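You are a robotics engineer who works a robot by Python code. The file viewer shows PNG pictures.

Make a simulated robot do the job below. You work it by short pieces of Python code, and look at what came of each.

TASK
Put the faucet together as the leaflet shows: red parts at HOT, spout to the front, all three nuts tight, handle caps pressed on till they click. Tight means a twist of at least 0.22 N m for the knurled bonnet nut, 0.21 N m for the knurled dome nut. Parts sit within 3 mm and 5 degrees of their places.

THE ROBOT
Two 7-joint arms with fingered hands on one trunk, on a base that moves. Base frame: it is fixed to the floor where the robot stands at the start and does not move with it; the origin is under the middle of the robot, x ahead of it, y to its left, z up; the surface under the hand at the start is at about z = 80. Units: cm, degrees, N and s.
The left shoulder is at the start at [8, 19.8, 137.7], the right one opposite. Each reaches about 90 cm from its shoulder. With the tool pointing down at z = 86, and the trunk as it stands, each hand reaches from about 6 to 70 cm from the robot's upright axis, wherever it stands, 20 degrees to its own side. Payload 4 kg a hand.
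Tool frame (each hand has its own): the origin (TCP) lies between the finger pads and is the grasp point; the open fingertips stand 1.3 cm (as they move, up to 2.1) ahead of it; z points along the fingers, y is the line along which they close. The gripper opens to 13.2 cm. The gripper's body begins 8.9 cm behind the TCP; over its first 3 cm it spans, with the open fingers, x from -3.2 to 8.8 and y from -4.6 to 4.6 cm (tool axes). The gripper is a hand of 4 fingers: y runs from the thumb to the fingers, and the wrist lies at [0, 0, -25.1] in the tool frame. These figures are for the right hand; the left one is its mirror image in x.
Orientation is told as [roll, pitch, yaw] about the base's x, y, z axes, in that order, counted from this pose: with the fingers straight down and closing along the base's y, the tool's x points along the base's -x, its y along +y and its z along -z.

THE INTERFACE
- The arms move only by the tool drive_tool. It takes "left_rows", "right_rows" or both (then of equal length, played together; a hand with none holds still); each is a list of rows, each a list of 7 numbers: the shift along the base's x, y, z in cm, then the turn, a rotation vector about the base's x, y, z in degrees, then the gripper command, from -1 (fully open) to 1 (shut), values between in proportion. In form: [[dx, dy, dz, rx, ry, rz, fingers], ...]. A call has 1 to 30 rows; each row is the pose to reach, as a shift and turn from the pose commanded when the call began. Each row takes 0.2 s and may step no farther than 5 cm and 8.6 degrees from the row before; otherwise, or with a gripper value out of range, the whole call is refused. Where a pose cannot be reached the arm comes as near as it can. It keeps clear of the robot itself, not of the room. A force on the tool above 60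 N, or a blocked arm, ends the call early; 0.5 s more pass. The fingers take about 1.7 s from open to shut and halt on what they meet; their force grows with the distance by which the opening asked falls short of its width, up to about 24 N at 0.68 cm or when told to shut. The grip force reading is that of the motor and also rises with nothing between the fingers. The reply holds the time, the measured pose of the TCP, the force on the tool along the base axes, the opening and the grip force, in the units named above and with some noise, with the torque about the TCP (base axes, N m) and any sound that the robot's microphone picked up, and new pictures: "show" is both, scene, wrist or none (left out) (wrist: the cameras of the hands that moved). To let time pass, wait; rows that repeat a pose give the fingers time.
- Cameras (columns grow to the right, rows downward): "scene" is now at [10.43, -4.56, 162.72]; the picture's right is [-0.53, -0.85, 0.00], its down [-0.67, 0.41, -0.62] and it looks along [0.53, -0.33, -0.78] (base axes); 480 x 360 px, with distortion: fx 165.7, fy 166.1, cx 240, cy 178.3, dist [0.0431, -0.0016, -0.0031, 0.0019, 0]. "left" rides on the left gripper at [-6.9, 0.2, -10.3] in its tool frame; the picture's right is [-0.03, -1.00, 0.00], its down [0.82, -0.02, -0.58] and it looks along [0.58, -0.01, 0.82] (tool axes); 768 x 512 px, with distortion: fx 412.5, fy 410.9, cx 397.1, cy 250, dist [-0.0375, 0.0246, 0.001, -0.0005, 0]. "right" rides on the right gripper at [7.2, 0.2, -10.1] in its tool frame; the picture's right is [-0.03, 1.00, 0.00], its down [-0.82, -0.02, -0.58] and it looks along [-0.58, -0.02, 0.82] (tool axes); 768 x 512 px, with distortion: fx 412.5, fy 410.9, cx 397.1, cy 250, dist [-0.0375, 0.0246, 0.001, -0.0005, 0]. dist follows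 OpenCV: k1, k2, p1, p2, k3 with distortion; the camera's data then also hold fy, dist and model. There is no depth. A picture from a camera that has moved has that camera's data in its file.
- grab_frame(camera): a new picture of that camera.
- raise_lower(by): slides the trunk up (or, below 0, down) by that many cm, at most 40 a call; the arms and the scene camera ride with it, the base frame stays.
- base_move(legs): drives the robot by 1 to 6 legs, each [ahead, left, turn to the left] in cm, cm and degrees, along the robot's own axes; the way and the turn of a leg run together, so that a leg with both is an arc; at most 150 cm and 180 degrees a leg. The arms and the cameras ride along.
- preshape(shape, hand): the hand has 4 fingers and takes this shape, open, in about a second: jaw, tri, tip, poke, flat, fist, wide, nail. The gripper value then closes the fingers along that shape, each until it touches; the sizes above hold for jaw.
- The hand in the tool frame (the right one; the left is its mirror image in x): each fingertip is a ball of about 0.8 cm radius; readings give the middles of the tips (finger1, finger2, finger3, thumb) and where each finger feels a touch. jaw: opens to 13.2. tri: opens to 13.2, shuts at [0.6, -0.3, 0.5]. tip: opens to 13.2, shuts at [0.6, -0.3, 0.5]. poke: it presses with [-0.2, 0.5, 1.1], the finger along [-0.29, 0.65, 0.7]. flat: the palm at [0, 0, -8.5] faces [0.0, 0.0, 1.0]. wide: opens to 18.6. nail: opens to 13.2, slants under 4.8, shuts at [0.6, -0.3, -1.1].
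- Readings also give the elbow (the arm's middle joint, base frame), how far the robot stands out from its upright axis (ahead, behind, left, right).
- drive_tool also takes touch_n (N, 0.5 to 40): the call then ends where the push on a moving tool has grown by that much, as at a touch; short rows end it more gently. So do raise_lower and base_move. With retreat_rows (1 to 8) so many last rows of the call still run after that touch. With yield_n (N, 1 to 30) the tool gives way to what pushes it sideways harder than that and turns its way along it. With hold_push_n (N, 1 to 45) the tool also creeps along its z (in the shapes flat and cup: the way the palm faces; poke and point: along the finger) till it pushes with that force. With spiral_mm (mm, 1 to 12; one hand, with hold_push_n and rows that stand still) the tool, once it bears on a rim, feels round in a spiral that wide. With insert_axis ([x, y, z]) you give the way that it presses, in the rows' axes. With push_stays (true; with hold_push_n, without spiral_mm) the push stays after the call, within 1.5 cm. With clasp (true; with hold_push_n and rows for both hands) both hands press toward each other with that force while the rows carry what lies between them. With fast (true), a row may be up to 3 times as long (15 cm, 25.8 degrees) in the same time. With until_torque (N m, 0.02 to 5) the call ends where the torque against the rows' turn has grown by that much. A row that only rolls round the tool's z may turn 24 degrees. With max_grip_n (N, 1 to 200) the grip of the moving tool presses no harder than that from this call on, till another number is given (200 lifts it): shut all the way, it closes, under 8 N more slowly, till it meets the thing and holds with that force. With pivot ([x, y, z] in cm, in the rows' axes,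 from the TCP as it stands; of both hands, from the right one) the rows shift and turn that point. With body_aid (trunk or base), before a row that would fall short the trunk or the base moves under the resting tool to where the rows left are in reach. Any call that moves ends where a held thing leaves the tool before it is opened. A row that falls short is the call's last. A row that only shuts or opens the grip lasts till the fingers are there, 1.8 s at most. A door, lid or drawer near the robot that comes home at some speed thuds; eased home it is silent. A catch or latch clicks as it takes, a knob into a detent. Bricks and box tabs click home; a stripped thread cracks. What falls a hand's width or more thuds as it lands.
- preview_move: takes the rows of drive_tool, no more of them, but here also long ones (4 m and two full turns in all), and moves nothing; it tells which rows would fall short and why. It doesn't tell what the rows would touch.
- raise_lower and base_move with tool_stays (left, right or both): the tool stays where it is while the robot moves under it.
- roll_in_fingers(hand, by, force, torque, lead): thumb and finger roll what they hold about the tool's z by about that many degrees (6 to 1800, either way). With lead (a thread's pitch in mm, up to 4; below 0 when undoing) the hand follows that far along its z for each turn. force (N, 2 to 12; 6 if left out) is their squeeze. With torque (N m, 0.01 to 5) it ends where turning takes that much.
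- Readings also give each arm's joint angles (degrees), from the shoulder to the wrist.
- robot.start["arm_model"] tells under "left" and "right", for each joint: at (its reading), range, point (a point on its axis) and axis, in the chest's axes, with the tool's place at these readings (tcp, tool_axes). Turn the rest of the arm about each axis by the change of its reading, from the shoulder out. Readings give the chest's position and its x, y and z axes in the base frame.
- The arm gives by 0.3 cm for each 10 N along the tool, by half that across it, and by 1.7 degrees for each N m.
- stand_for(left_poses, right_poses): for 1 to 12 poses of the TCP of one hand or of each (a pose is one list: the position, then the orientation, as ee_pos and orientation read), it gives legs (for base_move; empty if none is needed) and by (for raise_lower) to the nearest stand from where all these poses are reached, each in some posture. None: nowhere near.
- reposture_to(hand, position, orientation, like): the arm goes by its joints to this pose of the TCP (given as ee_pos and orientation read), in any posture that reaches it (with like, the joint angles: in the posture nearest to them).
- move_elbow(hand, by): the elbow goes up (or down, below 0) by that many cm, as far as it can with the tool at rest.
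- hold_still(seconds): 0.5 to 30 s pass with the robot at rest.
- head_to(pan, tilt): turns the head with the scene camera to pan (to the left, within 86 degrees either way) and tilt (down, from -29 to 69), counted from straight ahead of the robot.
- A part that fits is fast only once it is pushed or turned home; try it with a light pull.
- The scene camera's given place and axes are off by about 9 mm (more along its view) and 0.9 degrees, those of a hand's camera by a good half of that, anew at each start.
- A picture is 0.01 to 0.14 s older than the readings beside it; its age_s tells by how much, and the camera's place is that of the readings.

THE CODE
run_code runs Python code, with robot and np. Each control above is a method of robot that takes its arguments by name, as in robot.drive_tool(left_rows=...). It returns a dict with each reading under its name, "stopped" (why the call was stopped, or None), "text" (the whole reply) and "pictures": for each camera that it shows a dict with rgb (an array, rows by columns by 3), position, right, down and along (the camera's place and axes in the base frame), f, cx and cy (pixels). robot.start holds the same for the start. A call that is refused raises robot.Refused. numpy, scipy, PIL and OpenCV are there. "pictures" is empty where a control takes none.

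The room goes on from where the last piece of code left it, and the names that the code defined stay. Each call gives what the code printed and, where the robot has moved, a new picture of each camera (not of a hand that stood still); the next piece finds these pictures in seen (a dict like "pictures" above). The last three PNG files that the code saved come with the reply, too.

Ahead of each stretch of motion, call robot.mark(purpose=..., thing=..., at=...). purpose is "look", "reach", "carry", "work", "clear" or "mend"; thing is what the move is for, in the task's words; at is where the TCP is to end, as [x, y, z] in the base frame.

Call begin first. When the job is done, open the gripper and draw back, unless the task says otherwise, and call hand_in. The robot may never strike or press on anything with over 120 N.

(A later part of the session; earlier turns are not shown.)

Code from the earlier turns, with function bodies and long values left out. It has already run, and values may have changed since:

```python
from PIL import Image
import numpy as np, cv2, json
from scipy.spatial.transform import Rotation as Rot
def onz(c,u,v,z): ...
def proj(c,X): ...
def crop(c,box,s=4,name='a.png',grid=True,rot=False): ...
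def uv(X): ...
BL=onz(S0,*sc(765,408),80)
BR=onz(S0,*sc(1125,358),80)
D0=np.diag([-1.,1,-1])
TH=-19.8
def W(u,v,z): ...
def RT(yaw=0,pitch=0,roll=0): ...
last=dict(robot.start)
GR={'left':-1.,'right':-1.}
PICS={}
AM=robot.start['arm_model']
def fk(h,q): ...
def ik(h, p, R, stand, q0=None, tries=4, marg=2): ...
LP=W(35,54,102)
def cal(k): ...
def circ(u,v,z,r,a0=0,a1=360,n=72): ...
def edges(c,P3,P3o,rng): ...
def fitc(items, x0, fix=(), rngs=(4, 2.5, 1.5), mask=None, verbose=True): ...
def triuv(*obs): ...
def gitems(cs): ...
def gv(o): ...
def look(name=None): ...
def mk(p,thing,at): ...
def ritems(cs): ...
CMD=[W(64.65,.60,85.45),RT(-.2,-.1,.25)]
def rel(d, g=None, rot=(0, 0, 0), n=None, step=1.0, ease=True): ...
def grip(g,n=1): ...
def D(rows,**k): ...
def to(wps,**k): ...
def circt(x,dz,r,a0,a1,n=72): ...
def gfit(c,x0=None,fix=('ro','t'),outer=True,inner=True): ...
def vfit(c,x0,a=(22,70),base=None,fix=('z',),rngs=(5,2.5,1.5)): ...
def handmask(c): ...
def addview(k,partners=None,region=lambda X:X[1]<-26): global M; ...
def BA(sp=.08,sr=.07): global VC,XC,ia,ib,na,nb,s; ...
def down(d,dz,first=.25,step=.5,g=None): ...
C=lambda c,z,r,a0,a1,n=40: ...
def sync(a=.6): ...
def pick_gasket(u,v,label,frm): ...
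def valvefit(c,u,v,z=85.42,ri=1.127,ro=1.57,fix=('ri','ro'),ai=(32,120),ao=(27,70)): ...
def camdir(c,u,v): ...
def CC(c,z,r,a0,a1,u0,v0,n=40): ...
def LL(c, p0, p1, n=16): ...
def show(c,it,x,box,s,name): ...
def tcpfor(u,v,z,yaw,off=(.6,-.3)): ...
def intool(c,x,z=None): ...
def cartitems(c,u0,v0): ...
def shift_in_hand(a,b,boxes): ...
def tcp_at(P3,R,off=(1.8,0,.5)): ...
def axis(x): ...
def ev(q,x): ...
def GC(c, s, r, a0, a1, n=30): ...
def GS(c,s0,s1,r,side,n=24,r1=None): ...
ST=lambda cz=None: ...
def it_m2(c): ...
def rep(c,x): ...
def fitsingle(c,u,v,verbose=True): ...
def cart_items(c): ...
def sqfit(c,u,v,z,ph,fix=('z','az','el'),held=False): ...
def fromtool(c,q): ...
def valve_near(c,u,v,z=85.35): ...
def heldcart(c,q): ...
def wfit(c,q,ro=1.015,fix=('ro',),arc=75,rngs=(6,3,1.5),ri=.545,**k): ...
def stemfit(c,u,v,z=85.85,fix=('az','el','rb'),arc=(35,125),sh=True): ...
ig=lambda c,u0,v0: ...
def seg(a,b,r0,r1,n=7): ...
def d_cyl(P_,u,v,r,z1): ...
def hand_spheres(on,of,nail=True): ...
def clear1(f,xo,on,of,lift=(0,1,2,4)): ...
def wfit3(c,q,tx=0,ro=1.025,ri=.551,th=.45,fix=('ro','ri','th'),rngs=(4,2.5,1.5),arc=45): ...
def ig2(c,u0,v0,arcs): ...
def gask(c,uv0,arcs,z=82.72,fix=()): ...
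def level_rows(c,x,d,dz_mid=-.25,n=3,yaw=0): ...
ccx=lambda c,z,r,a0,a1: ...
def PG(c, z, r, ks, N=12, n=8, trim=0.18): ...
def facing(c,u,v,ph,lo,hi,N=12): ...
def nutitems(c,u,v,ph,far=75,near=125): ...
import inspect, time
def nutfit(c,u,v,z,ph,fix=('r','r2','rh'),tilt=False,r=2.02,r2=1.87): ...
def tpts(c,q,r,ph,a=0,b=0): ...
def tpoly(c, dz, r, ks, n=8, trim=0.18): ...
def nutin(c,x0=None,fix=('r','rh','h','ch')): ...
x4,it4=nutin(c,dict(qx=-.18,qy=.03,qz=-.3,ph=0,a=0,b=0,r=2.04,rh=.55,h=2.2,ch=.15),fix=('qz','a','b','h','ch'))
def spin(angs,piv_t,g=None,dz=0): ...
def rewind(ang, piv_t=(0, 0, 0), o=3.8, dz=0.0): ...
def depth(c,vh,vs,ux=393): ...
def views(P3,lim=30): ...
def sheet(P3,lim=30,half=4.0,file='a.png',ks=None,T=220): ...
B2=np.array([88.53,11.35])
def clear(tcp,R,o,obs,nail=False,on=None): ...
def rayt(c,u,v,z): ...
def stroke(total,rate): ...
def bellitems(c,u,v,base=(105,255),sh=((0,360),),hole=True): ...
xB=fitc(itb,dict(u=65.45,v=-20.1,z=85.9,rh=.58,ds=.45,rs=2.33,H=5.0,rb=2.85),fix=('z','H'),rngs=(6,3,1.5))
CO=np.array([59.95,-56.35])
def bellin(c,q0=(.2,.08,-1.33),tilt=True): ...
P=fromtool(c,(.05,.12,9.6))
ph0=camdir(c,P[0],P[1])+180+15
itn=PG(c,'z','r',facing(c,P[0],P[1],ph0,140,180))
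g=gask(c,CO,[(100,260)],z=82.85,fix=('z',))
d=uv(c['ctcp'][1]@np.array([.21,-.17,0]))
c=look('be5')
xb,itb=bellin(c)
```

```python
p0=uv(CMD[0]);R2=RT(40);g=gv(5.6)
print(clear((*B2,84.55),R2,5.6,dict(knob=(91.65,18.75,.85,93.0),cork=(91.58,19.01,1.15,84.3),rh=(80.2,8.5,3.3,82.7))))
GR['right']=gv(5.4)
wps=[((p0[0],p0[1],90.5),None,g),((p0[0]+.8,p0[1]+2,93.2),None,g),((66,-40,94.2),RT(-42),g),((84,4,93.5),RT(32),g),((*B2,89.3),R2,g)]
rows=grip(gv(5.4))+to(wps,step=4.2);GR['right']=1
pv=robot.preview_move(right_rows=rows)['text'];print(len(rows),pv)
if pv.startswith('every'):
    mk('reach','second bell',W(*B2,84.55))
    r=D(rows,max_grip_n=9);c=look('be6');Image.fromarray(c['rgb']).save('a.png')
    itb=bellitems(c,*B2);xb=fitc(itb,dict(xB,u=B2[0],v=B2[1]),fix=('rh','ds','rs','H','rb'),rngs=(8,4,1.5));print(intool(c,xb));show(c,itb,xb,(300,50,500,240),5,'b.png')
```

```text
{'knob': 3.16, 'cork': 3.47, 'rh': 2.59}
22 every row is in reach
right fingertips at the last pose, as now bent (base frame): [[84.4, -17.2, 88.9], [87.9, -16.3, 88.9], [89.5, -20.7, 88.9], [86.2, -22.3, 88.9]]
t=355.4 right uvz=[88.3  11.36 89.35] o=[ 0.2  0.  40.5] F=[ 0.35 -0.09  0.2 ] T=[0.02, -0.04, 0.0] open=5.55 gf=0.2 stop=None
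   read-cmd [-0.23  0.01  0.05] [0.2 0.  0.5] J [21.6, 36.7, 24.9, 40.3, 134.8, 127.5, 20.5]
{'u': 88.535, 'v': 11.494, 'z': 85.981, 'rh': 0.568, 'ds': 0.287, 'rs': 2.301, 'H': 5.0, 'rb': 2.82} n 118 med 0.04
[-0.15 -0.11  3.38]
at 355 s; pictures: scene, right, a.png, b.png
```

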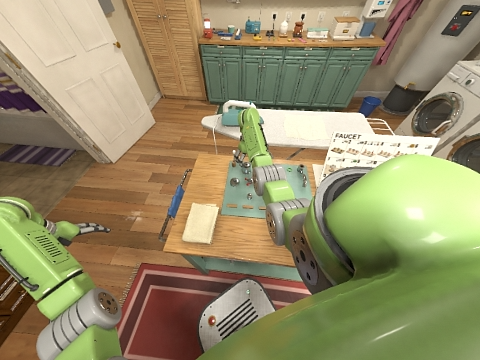

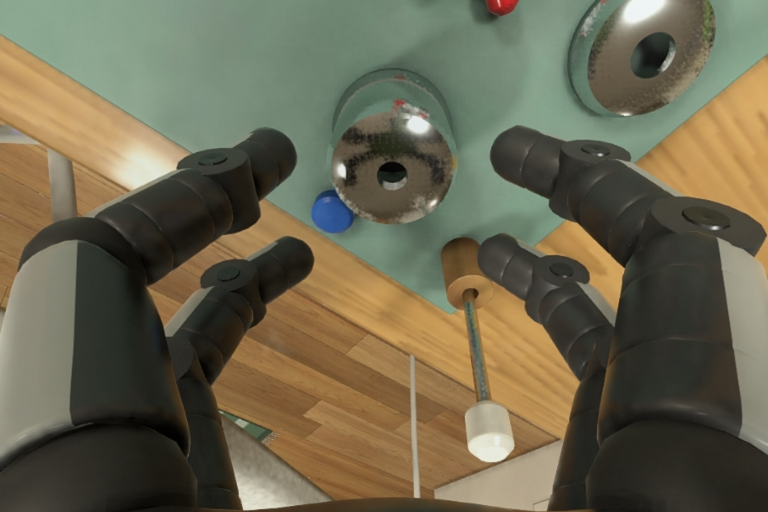

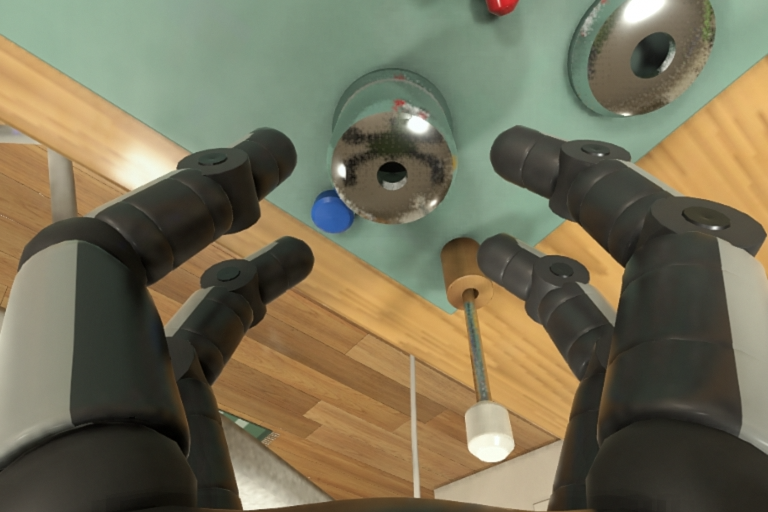

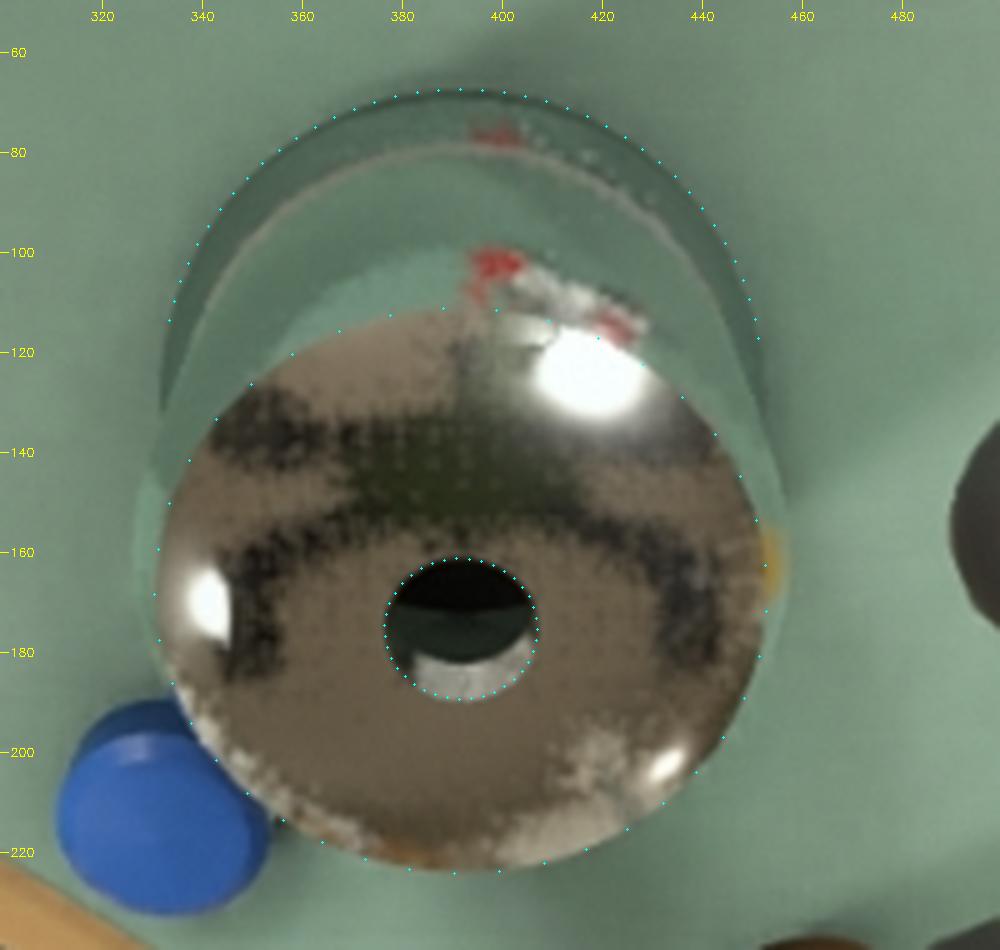

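```python
d=uv(c['ctcp'][1]@np.array([-.07,-.07,0]))
rows=rel((d[0],d[1],-4.72),g=gv(5.0),step=1.1)
r=D(rows+[rows[-1][:6]+[1.]],max_grip_n=9);print(r['right_fingertips'])
c=look('be7');xb,itb=bellin(c,(0,0,-1.33));q=intool(c,xb);print(q)
R1=RT(40);HO=np.array([60.24,-36.0]);pe=tcp_at((*HO,94.4),R1,(q[0],q[1],0));p0=uv(CMD[0])
wps=[((p0[0],p0[1],p0[2]+2.2),None),((p0[0]-2,p0[1]-3,90.5),R1),((74,-14,94.2),R1),((pe[0]+1.5,pe[1]+2.5,94.8),R1),(pe,R1)]
rows=to(wps,step=4)
pv=robot.preview_move(right_rows=rows)['text'];print(len(rows),pv)
```

```text
t=359.0 right uvz=[88.51 11.54 84.69] o=[ 0.1 -0.2 40.4] F=[ 0.26 -0.12  0.1 ] T=[0.02, 0.03, -0.03] open=3.48 gf=9.0 stop=None
   read-cmd [-0.12  0.2   0.11] [ 0.1 -0.2  0.4] J [21.6, 38.6, 17.5, 39.6, 140.8, 117.4, 26.6]
    right_touch: [[1.47, 2.1, 0.5], [-1.57, 2.08, 0.46], [-1.64, -2.11, 0.53], [1.45, -2.02, 0.47]]
[[1.83, 2.64, 0.46], [-1.84, 2.55, 0.51], [-1.89, -2.58, 0.66], [1.85, -2.37, 0.48]]
{'u': 88.667, 'v': 11.543, 'z': 85.893, 'rh': 0.568, 'ds': 0.287, 'rs': 2.301, 'H': 5.0, 'rb': 2.8, 'a': -0.009, 'b': -0.003} n 155 med 0.02
[-0.09 -0.03 -1.33]
17 every row is in reach
right fingertips at the last pose, as now bent (base frame): [[41.7, -52.4, 94.0], [45.1, -51.1, 94.0], [46.9, -56.0, 94.0], [43.3, -57.1, 94.0]]
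at 359 s; pictures: scene, right
```

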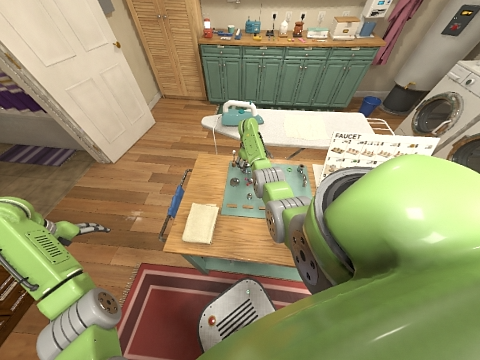

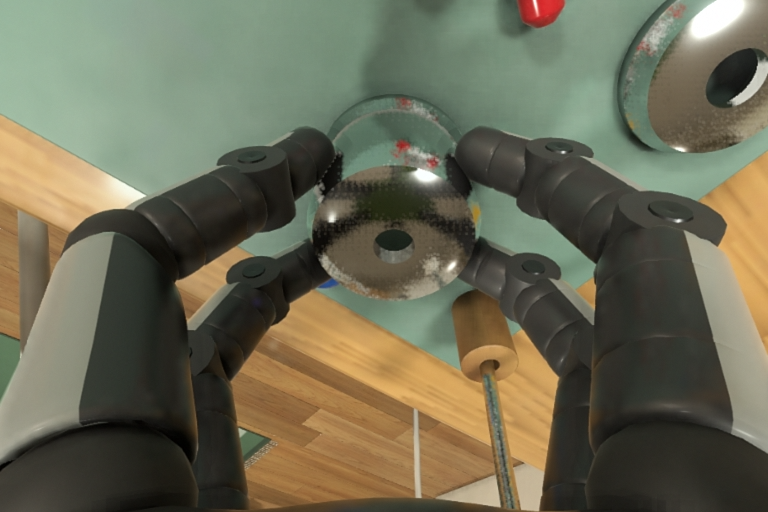

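```python
wps=[((p0[0],p0[1],p0[2]+2.2),None),((p0[0]-2,p0[1]-3,90.5),R1),((74,-14,94.4),R1),((pe[0]+1.0,pe[1]+1.6,95.0),R1),((pe[0],pe[1],94.6),R1)]
rows=to(wps,step=4);e=rows[-1]
for dz in (.8,1.9,2.8,3.3): rows.append([e[0],e[1],e[2]-dz]+e[3:])
mk('carry','second bell',W(*HO,86.45))
r=D(rows);c=look('be8');print(r['right_fingertips'])
xb,itb=bellin(c,q);print(intool(c,xb),'bottom',intool(c,dict(u=xb['u']+xb['a']*5,v=xb['v']+xb['b']*5,z=xb['z']-5)))
g=gask(c,HO,[(100,260)]);print(intool(c,g),intool(c,g,89))
show(c,itb,xb,(290,30,510,310),4,'b.png')
A=[];b=[]
for n in ('nb8','nb9','nb10','nb11','nb12'):
    cc=cal(n);xf,_=nutin(cc,dict(x4,qx=0,qy=0,qz=-.6),fix=('a','b','h','ch','r','rh'))
    gg=fitc([CC(cc,'z',2.89,125,235,*HO)],dict(u=HO[0],v=HO[1],z=82.7),fix=('z',),rngs=(8,4,1.5),verbose=False)
    dy=xf['qy']-intool(cc,gg,86.85)[1];A.append(uv(cc['ctcp'][1][:,1])[:2]);b.append(dy);print(n,round(dy,3))
print('nut - gasket',np.linalg.lstsq(np.array(A),np.array(b),rcond=None)[0])
```

```text
t=362.4 right uvz=[ 65.3  -27.51  95.13] o=[ 0.3 -0.4 40.6] F=[ 0.14 -0.38 -0.1 ] T=[0.01, -0.01, 0.02] open=1.05 gf=0.1 stop=stopped in row 15 (right hand): the held thing left the tool; the commanded pose is now the measured one
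   read-cmd [0. 0. 0.] [0. 0. 0.] J [73.8, -24.2, 88.1, 50.6, 116.6, 152.6, -50.1]
    heard: thud
    stopped in row 15 (right hand): the held thing left the tool; the commanded pose is now the measured one
[[1.82, 1.06, 0.47], [-1.93, 1.36, 0.52], [-1.79, -1.36, 0.5], [1.96, -1.31, 0.5]]
{'u': 65.515, 'v': -27.385, 'z': 96.272, 'rh': 0.568, 'ds': 0.287, 'rs': 2.301, 'H': 5.0, 'rb': 2.8, 'a': 0.045, 'b': -0.084} n 30 med 0.35
[-0.12  0.05 -1.21] bottom [ 0.01 -0.44  3.79]
numpy/_core/fromnumeric.py:3860: RuntimeWarning: Mean of empty slice.
  return _methods._mean(a, axis=axis, dtype=dtype,
numpy/_core/_methods.py:144: RuntimeWarning: invalid value encountered in scalar divide
  ret = ret.dtype.type(ret / rcount)
{'u': 60.24, 'v': -36.0, 'z': 82.72} n 0 med nan
[ 9.57 -3.16 12.27] [ 9.53 -3.13  5.99]
{'qx': -0.136, 'qy': 0.038, 'qz': -0.401, 'ph': -0.05, 'a': 0, 'b': 0, 'r': 2.047, 'rh': 0.57, 'h': 2.2, 'ch': 0.15} n 82 med 0.23
nb8 -0.042
{'qx': -0.146, 'qy': 0.039, 'qz': -0.427, 'ph': -0.054, 'a': 0, 'b': 0, 'r': 2.047, 'rh': 0.57, 'h': 2.2, 'ch': 0.15} n 92 med 0.2
nb9 -0.044
{'qx': 0.003, 'qy': -0.04, 'qz': -0.802, 'ph': 2.012, 'a': 0, 'b': 0, 'r': 2.047, 'rh': 0.57, 'h': 2.2, 'ch': 0.15} n 74 med 0.2
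nb10 -0.008
{'qx': -0.103, 'qy': 0.0, 'qz': -0.599, 'ph': -1.443, 'a': 0, 'b': 0, 'r': 2.047, 'rh': 0.57, 'h': 2.2, 'ch': 0.15} n 50 med 0.17
nb11 0.06
{'qx': -0.029, 'qy': -0.034, 'qz': -0.763, 'ph': 1.815, 'a': 0, 'b': 0, 'r': 2.047, 'rh': 0.57, 'h': 2.2, 'ch': 0.15} n 80 med 0.32
nb12 0.027
nut - gasket [0.03 0.03]
at 363 s; pictures: scene, right, b.png
```

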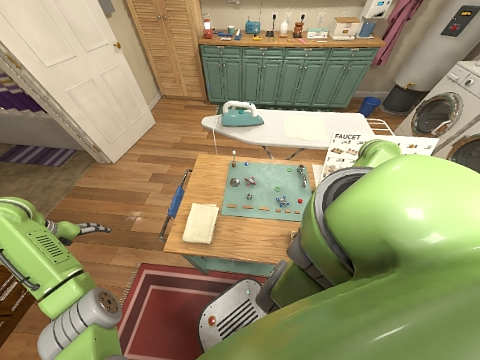

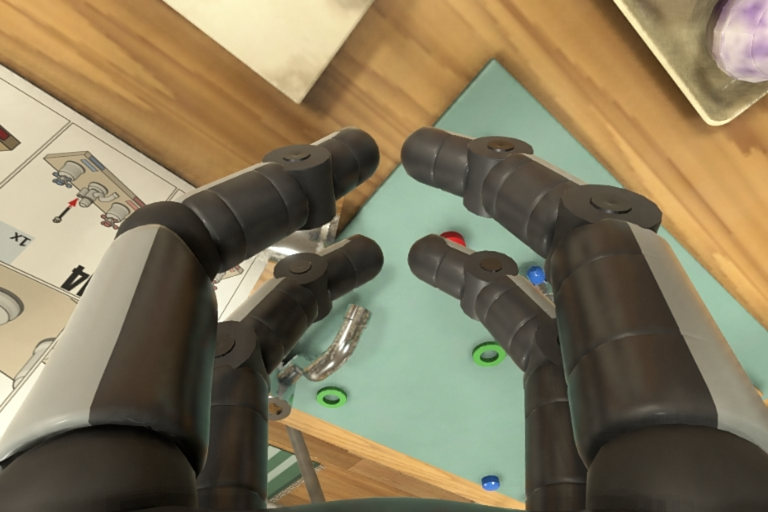

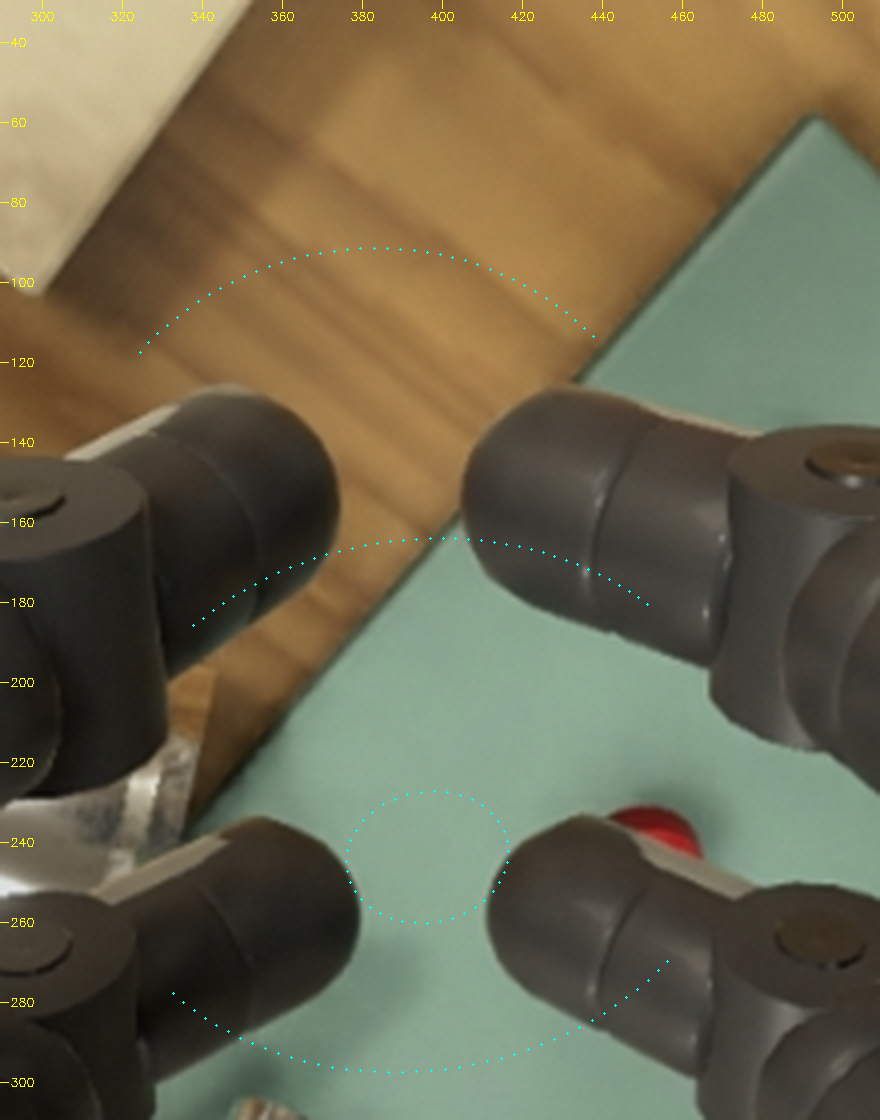

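```python
time.sleep(3)
c=look('be9');Image.fromarray(c['rgb']).save('a.png');crop(c,(220,170,400,330),5,'b.png')
l=robot.grab_frame(camera='left')['pictures']['left'];PICS['l3']=l
print(uv(l['position']),np.ravel(proj(l,W(75,-27,82)[None])))
Image.fromarray(l['rgb']).save('c.png')
for px in [(335,215),(330,245),(280,250),(290,235)]: print(px,uv(onz(c,*px,82.7)).round(1))
```

```text
[ 38.7   71.25 103.27] [756.96 610.49]
(335, 215) [ 73.2 -25.8  82.7]
(330, 245) [ 75.4 -24.7  82.7]
(280, 250) [ 77.9 -27.1  82.7]
(290, 235) [ 76.4 -27.2  82.7]
at 363 s; pictures: a.png, b.png, c.png
```

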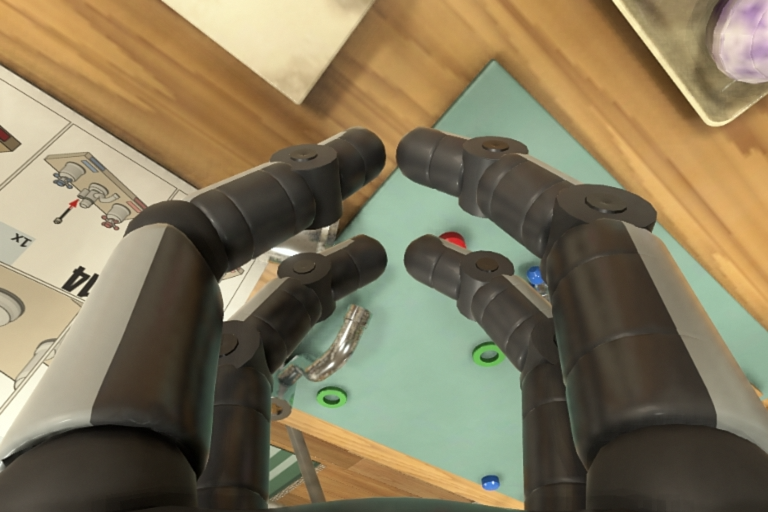

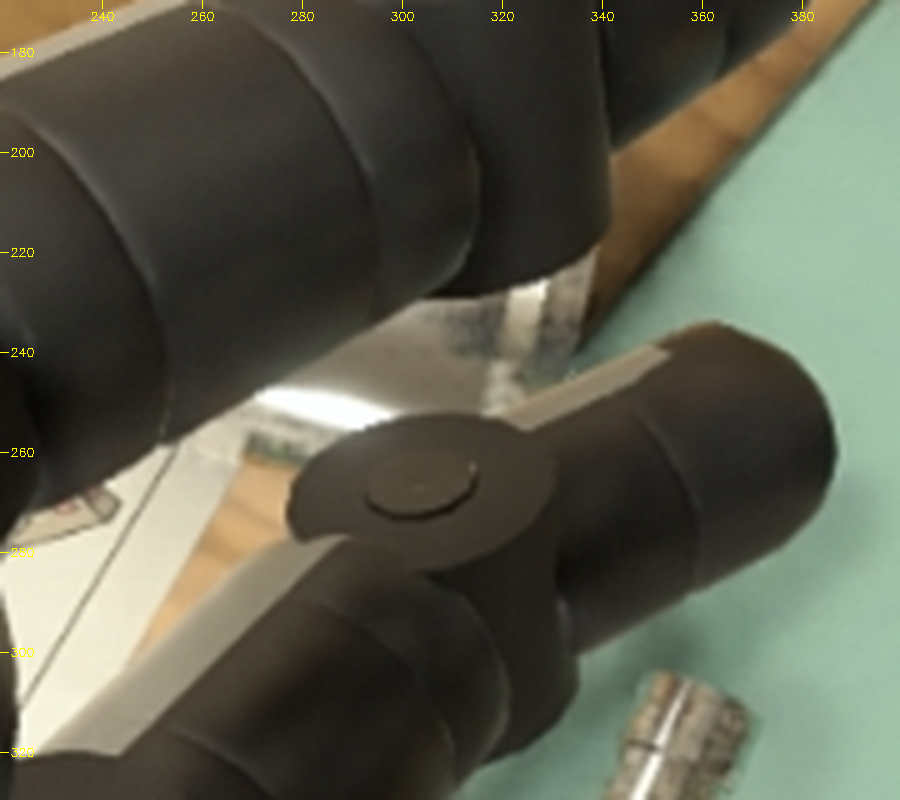

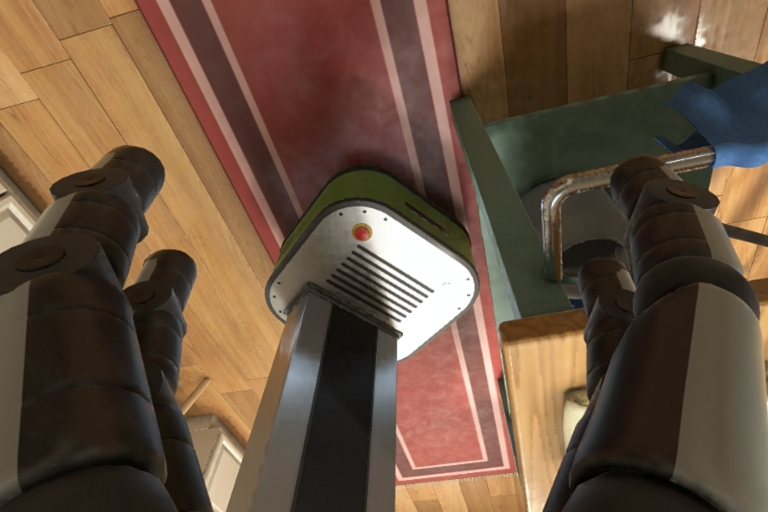

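```python
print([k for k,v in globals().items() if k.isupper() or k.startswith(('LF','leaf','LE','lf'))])
print('red cap',uv(onz(c,454,243,81.7)).round(2),'ring2',uv(onz(c,489,354,81.3)).round(2),'ring1',uv(onz(c,332,397,81.3)).round(2),'blue cap',uv(onz(c,490,483,81.7)).round(2),'nozzle',uv(onz(c,359,313,82.9)).round(2),'blue ball',uv(onz(c,537,276,82)).round(2))
sheet((78,-28,82),45,9,'a.png',T=220)
print(views((78,-28,82),45))
```

```text
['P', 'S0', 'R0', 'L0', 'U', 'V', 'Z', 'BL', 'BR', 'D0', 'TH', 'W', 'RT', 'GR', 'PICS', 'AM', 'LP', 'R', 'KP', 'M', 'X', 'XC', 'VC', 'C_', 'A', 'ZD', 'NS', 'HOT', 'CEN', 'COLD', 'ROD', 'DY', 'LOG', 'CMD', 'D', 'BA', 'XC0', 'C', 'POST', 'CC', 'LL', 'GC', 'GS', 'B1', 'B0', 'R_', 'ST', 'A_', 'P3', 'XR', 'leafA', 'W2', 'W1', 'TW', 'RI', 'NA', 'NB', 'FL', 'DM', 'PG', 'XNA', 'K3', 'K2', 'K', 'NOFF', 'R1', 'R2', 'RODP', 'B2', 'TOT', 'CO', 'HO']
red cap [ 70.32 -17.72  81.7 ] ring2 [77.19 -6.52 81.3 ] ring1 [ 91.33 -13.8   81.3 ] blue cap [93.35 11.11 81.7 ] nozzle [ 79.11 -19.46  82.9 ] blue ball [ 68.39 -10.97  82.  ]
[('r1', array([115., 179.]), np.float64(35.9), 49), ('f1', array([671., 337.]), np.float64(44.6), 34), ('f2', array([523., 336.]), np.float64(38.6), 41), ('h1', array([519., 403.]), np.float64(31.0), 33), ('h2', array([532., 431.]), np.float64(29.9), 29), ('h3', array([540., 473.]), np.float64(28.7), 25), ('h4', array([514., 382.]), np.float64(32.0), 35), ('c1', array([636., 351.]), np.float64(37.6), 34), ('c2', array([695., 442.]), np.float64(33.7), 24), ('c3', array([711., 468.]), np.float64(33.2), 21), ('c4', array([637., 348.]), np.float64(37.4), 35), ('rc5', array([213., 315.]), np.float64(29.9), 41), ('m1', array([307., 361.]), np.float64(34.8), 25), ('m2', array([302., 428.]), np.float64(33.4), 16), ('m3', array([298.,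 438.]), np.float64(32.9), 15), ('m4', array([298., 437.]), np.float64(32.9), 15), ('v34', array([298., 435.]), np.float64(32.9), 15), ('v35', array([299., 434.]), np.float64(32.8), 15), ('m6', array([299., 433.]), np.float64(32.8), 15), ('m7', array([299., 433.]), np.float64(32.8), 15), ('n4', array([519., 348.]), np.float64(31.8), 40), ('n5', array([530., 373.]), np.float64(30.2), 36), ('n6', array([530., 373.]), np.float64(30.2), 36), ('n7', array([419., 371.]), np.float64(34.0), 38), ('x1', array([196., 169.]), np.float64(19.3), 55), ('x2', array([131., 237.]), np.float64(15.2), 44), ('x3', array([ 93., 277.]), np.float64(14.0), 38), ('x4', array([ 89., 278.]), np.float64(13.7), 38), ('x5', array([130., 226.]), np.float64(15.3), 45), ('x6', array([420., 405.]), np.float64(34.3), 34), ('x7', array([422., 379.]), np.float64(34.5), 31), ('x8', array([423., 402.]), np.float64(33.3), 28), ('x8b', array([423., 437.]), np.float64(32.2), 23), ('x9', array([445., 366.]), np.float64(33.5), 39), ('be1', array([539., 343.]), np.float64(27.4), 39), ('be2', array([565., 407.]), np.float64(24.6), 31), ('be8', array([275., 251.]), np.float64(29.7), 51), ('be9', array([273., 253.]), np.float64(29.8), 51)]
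at 363 s; pictures: a.png
```

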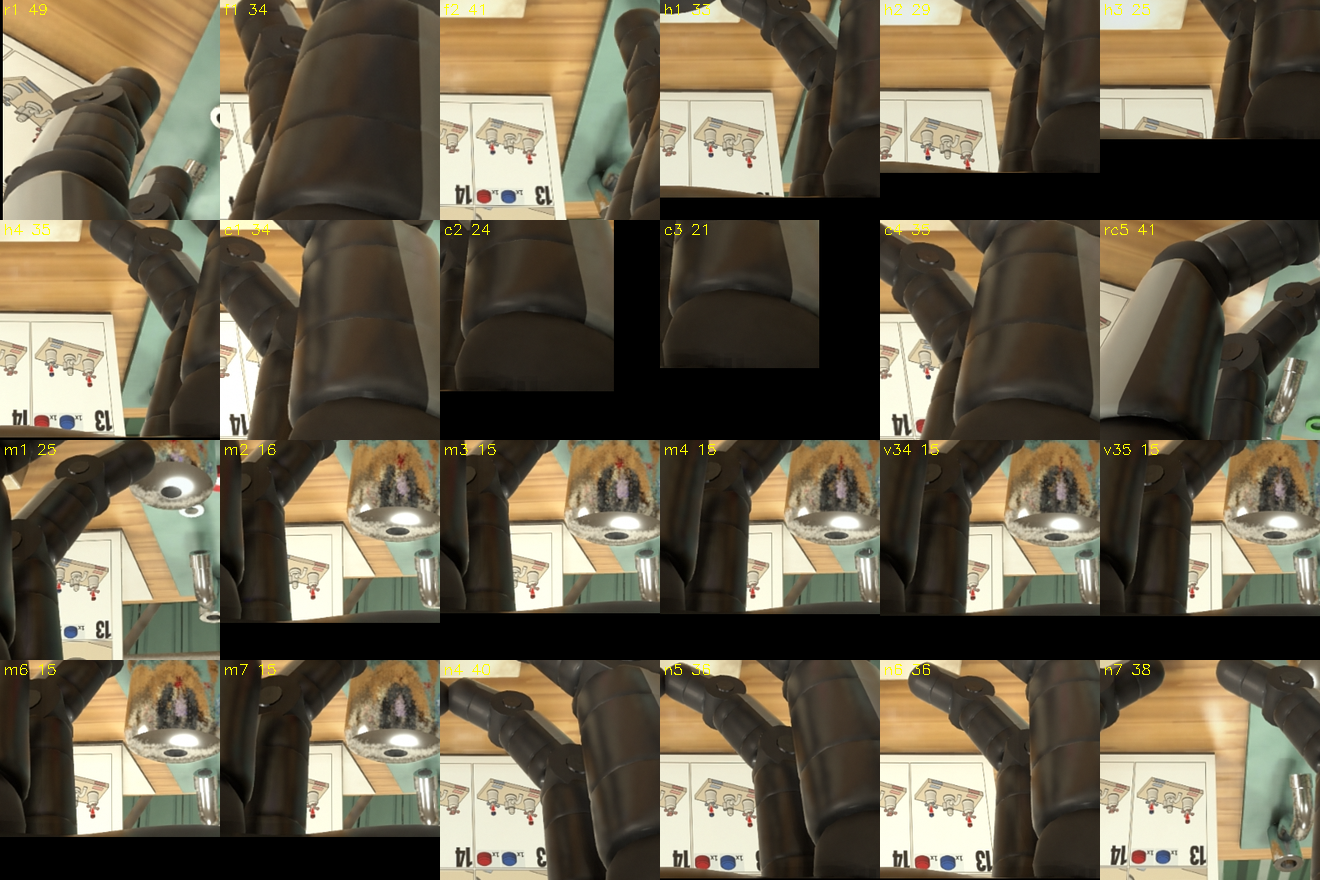

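```python
print(LP,BL,BR,D0)
crop(cal('f2'),(440,290,600,470),5,'a.png');crop(cal('n7'),(340,320,500,500),5,'b.png');crop(cal('be1'),(440,280,620,460),5,'c.png')
```

```text
[ 51.22  38.95 102.  ] [ 67.99 -53.46  80.  ] [ 52.46 -92.96  80.  ] [[-1.  0.  0.]
 [ 0.  1.  0.]
 [ 0.  0. -1.]]
at 363 s; pictures: a.png, b.png, c.png
```

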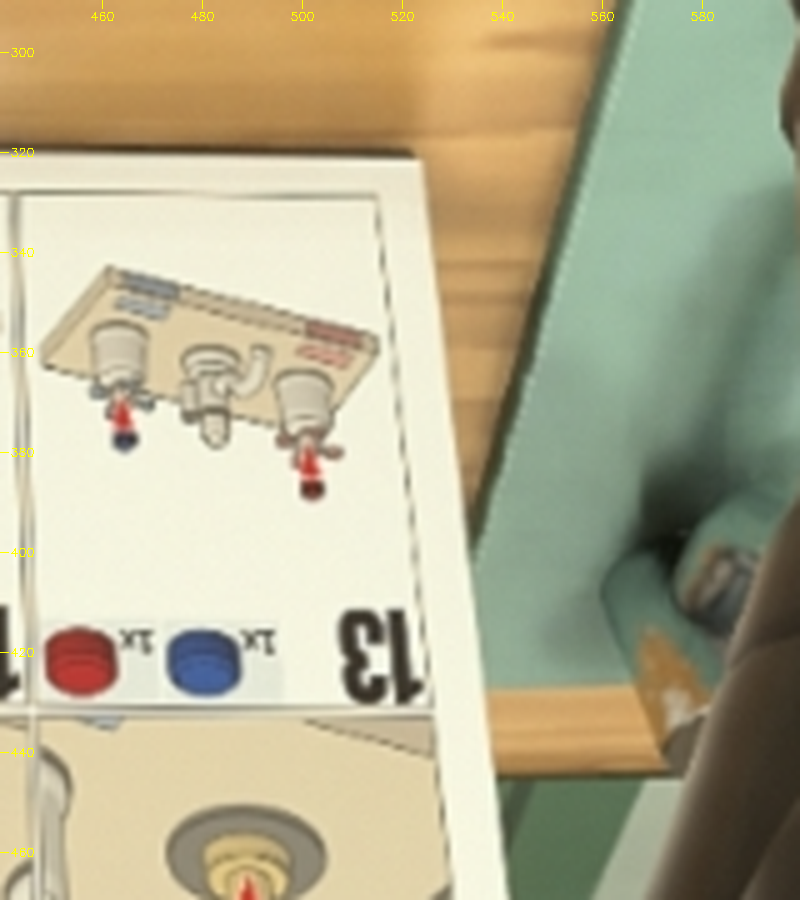

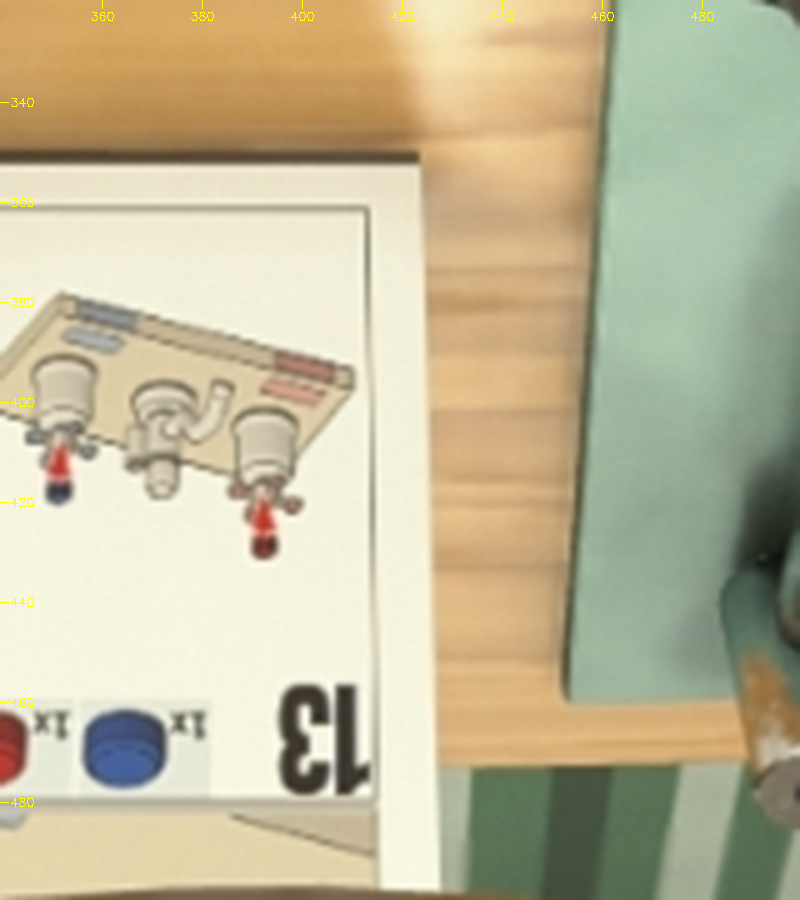

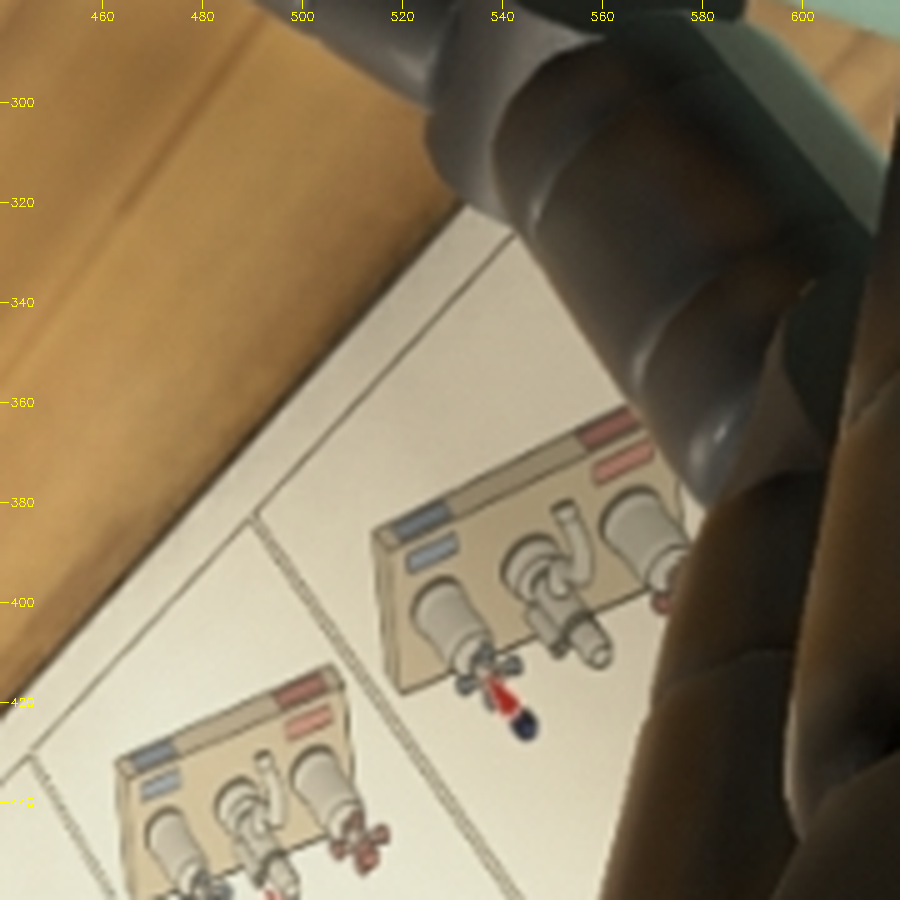

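```python
print(triuv(('f2',524,321.5),('n7',423.5,352)))
print(triuv(('f2',464.5,377.5),('n7',351.3,417.8),('be1',544.5,424.5)))
print(triuv(('f2',461.5,343),('n7',352,378),('be1',514.3,385.5)))
print(triuv(('f2',464.3,422),('n7',364.5,469.3)) if 0 else triuv(('f2',480.3,422),('n7',364.5,469.3)))
print(uv(onz(cal('n7'),423.3,350,80)),uv(onz(cal('n7'),340,350,80)),uv(onz(cal('n7'),460.5,350,80)),uv(onz(cal('n7'),461.5,350,80.88)))
s=robot.grab_frame(camera='scene')['pictures']['scene'];crop(s,(290,110,450,240),6,'a.png')
```

```text
[ 78.62 -27.23  80.76] [array([-0.2, -0.6]), array([0.2, 0.7])]
[ 78.62 -27.23  80.76]
[ 81.15 -33.05  84.96] [array([-0.3, -0.6]), array([ 0.5, -0.2]), array([0.5, 1. ])]
[ 81.15 -33.05  84.96]
[ 79.62 -33.09  82.36] [array([-0.1, -0.8]), array([ 0.3, -0.2]), array([0.7, 1.1])]
[ 79.62 -33.09  82.36]
[ 82.91 -32.    88.14] [array([-0.1, -0.2]), array([0.1, 0.3])]
[ 82.91 -32.    88.14]
[ 79.16 -27.22  80.  ] [ 78.92 -34.27  80.  ] [ 79.28 -24.07  80.  ] [ 78.27 -24.16  80.88]
at 363 s; pictures: a.png
```

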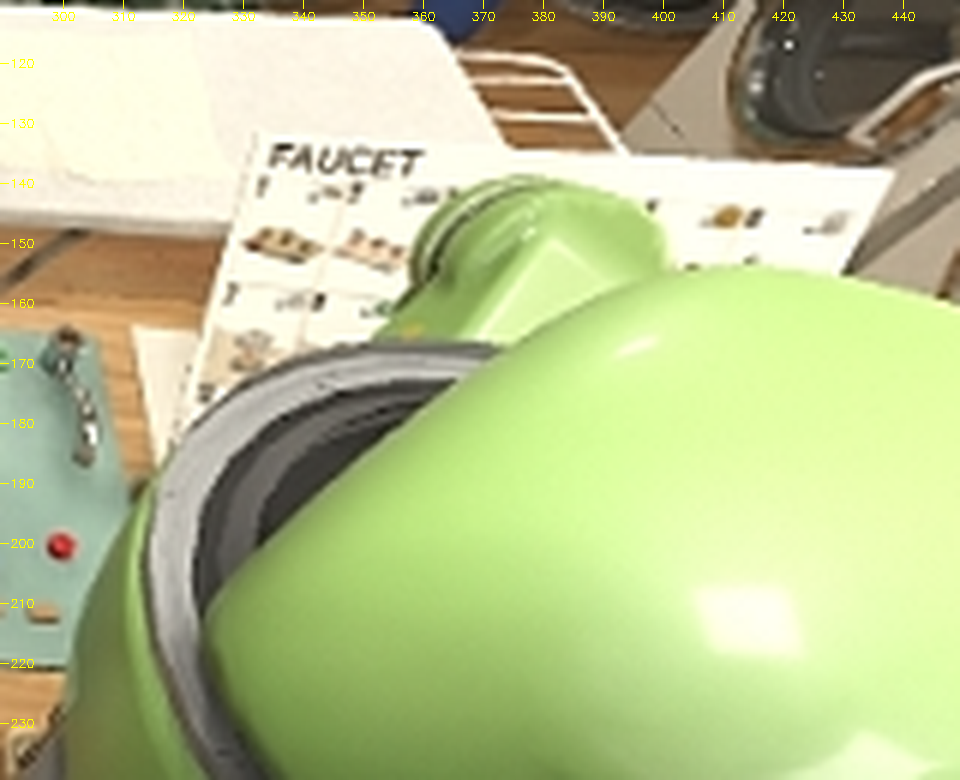

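```python
STAND=(*uv(np.array([*last['robot x, y, heading'][:2],0]))[:2],last['robot x, y, heading'][2]-TH,last['chest position'][2]);print(STAND,np.array(AM['right']['range']).round())
def Rlying(az,lam,th):
    a=np.array([np.cos(np.radians(az)),np.sin(np.radians(az)),0]);s=np.cross(a,[0,0,1.]);s=s if s[0]<0 else -s
    n=np.cos(np.radians(lam))*np.array([0,0,1.])+np.sin(np.radians(lam))*s
    z=-(np.cos(np.radians(th))*n+np.sin(np.radians(th))*a);x=np.cos(np.radians(th))*a-np.sin(np.radians(th))*n
    x=W(*x);z=W(*z);return np.c_[x,np.cross(z,x),z]
def Rup(psi,th):
    h=np.array([np.cos(np.radians(psi)),np.sin(np.radians(psi)),0]);z=np.cos(np.radians(th))*h-np.sin(np.radians(th))*np.array([0,0,1.]);x=np.sin(np.radians(th))*h+np.cos(np.radians(th))*np.array([0,0,1.])
    x=W(*x);z=W(*z);return np.c_[x,np.cross(z,x),z]
q0=last['right_joint angles'];Rg=Rlying(-70,25,10)
e,qg=ik('right',W(75.6,-27,83),Rg,STAND,q0);print('grasp',round(e,2),qg.round())
for P_,nm in (((60.2,-36,86.3),'HOT'),((83,-2,83.6),'mat'),((66,-19.5,83.6),'near')):
  for psi in (-110,-90,-70,-45,-20,0,20):
    e,q_=ik('right',W(*P_),Rup(psi,12),STAND,qg,tries=1);print(nm,psi,round(e,2),q_.round(),uv(np.array(last['chest position'])+Rot.from_euler('z',STAND[2]+TH,degrees=True).as_matrix()@np.array(fk('right',q_)[2][3])).round() if e<.1 else '')
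```

```text
(np.float64(14.64084767313468), np.float64(5.77056144686692), 38.1, 130.3) [[-107.  107.]
 [ -66.  124.]
 [ -26.   95.]
 [   2.  147.]
 [-164.  164.]
 [-164.  164.]
 [-172.  172.]]
grasp 0.0 [  79.   19.    3.   85.  161.  128. -102.]
HOT -110 0.08 [ 51.   2.   5.  79.  62. 119. -35.] [40. -6. 97.]
HOT -90 0.0 [ 52.   2. -24. 110.  75.  91. -28.] [31. -4. 96.]
HOT -70 0.0 [ 61. -15. -15. 116.  88.  55. -20.] [25. -1. 97.]
HOT -45 1.33 [ 85. -17. -24. 123. 162.   5. -75.] 
HOT -20 3.7 [105. -14. -18. 119.  85. -47.  22.] 
HOT 0 8.04 [105. -21.  10. 102.  85. -65.  29.] 
HOT 20 19.19 [  94.    6.  -12.  131.  162.  121. -170.] 
mat -110 7.39 [ 12.  58. -12.  19.  76. 136. -10.] 
mat -90 3.59 [  9.  54. -12.  19.  73. 126.  -8.] 
mat -70 0.0 [  6.  38.  -2.  29.  67. 117. -12.] [ 53.   7. 105.]
mat -45 0.0 [  6.  10.  -1.  72.  74.  90. -20.] [41. -0. 97.]
mat -20 0.0 [ 15.   1. -15.  98.  88.  49. -16.] [33. -5. 96.]
mat 0 0.0 [ 32. -12.  -2.  97. 125.   9. -38.] [29. -5. 96.]
mat 20 0.33 [ 50. -23.  27.  75.  94. -36.   8.] 
near -110 0.0 [ 27.  19.  -4.  63.  39. 161. -51.] [46. -2. 99.]
near -90 0.0 [ 21. -10.  26.  63.  58. 131. -33.] [39. -3. 98.]
near -70 0.05 [ 19.  -2. -21. 105.  68. 106. -27.] [30. -6. 96.]
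near -45 0.0 [ 28. -28.  -2. 108.  79.  63. -11.] [21. -7. 99.]
near -20 0.0 [ 70. -24. -24. 122. 109. -14. -15.] [ 19.   4. 100.]
near 0 0.0 [ 98. -52.  48.  74. 106. -68.   3.] [ 28.   4. 102.]
near 20 0.0 [ 105.  -11.   -7.  100.  110. -103.   26.] [32. -1. 96.]
at 363 s; pictures: none, as the robot has not moved
```

```python
Cb=np.array([75.6,-27,82.9]);pre=uv(W(*Cb)-9*Rg[:,2]);g=gv(6.6)
GR['right']=gv(1.0)
rows=to([(pre,Rg,g)],step=2,astep=7.5);GR['right']=1
pv=robot.preview_move(right_rows=rows)['text'];print(pre,len(rows),pv)
if pv.startswith('every'):
    mk('mend','second bell',W(*Cb))
    r=D(rows);c=look('be10');Image.fromarray(c['rgb']).save('a.png');crop(c,(300,40,500,240),5,'b.png')
```

```text
[ 72.61 -29.75  90.93] 12 every row is in reach
right fingertips at the last pose, as now bent (base frame): [[57.8, -54.3, 89.7], [57.4, -50.7, 90.2], [59.2, -50.7, 91.0], [59.5, -54.4, 90.4]]
t=365.6 right uvz=[ 72.67 -29.87  90.74] o=[-25.4  -9.3 114.1] F=[ 0.44  0.26 -0.7 ] T=[-0.01, 0.0, 0.03] open=6.51 gf=0.0 stop=None
   read-cmd [ 0.06 -0.12 -0.19] [-0.06 -0.25 -0.16] J [84.7, -6.7, 67.6, 44.4, 160.8, 130.0, -108.7]
at 366 s; pictures: scene, right, a.png, b.png
```

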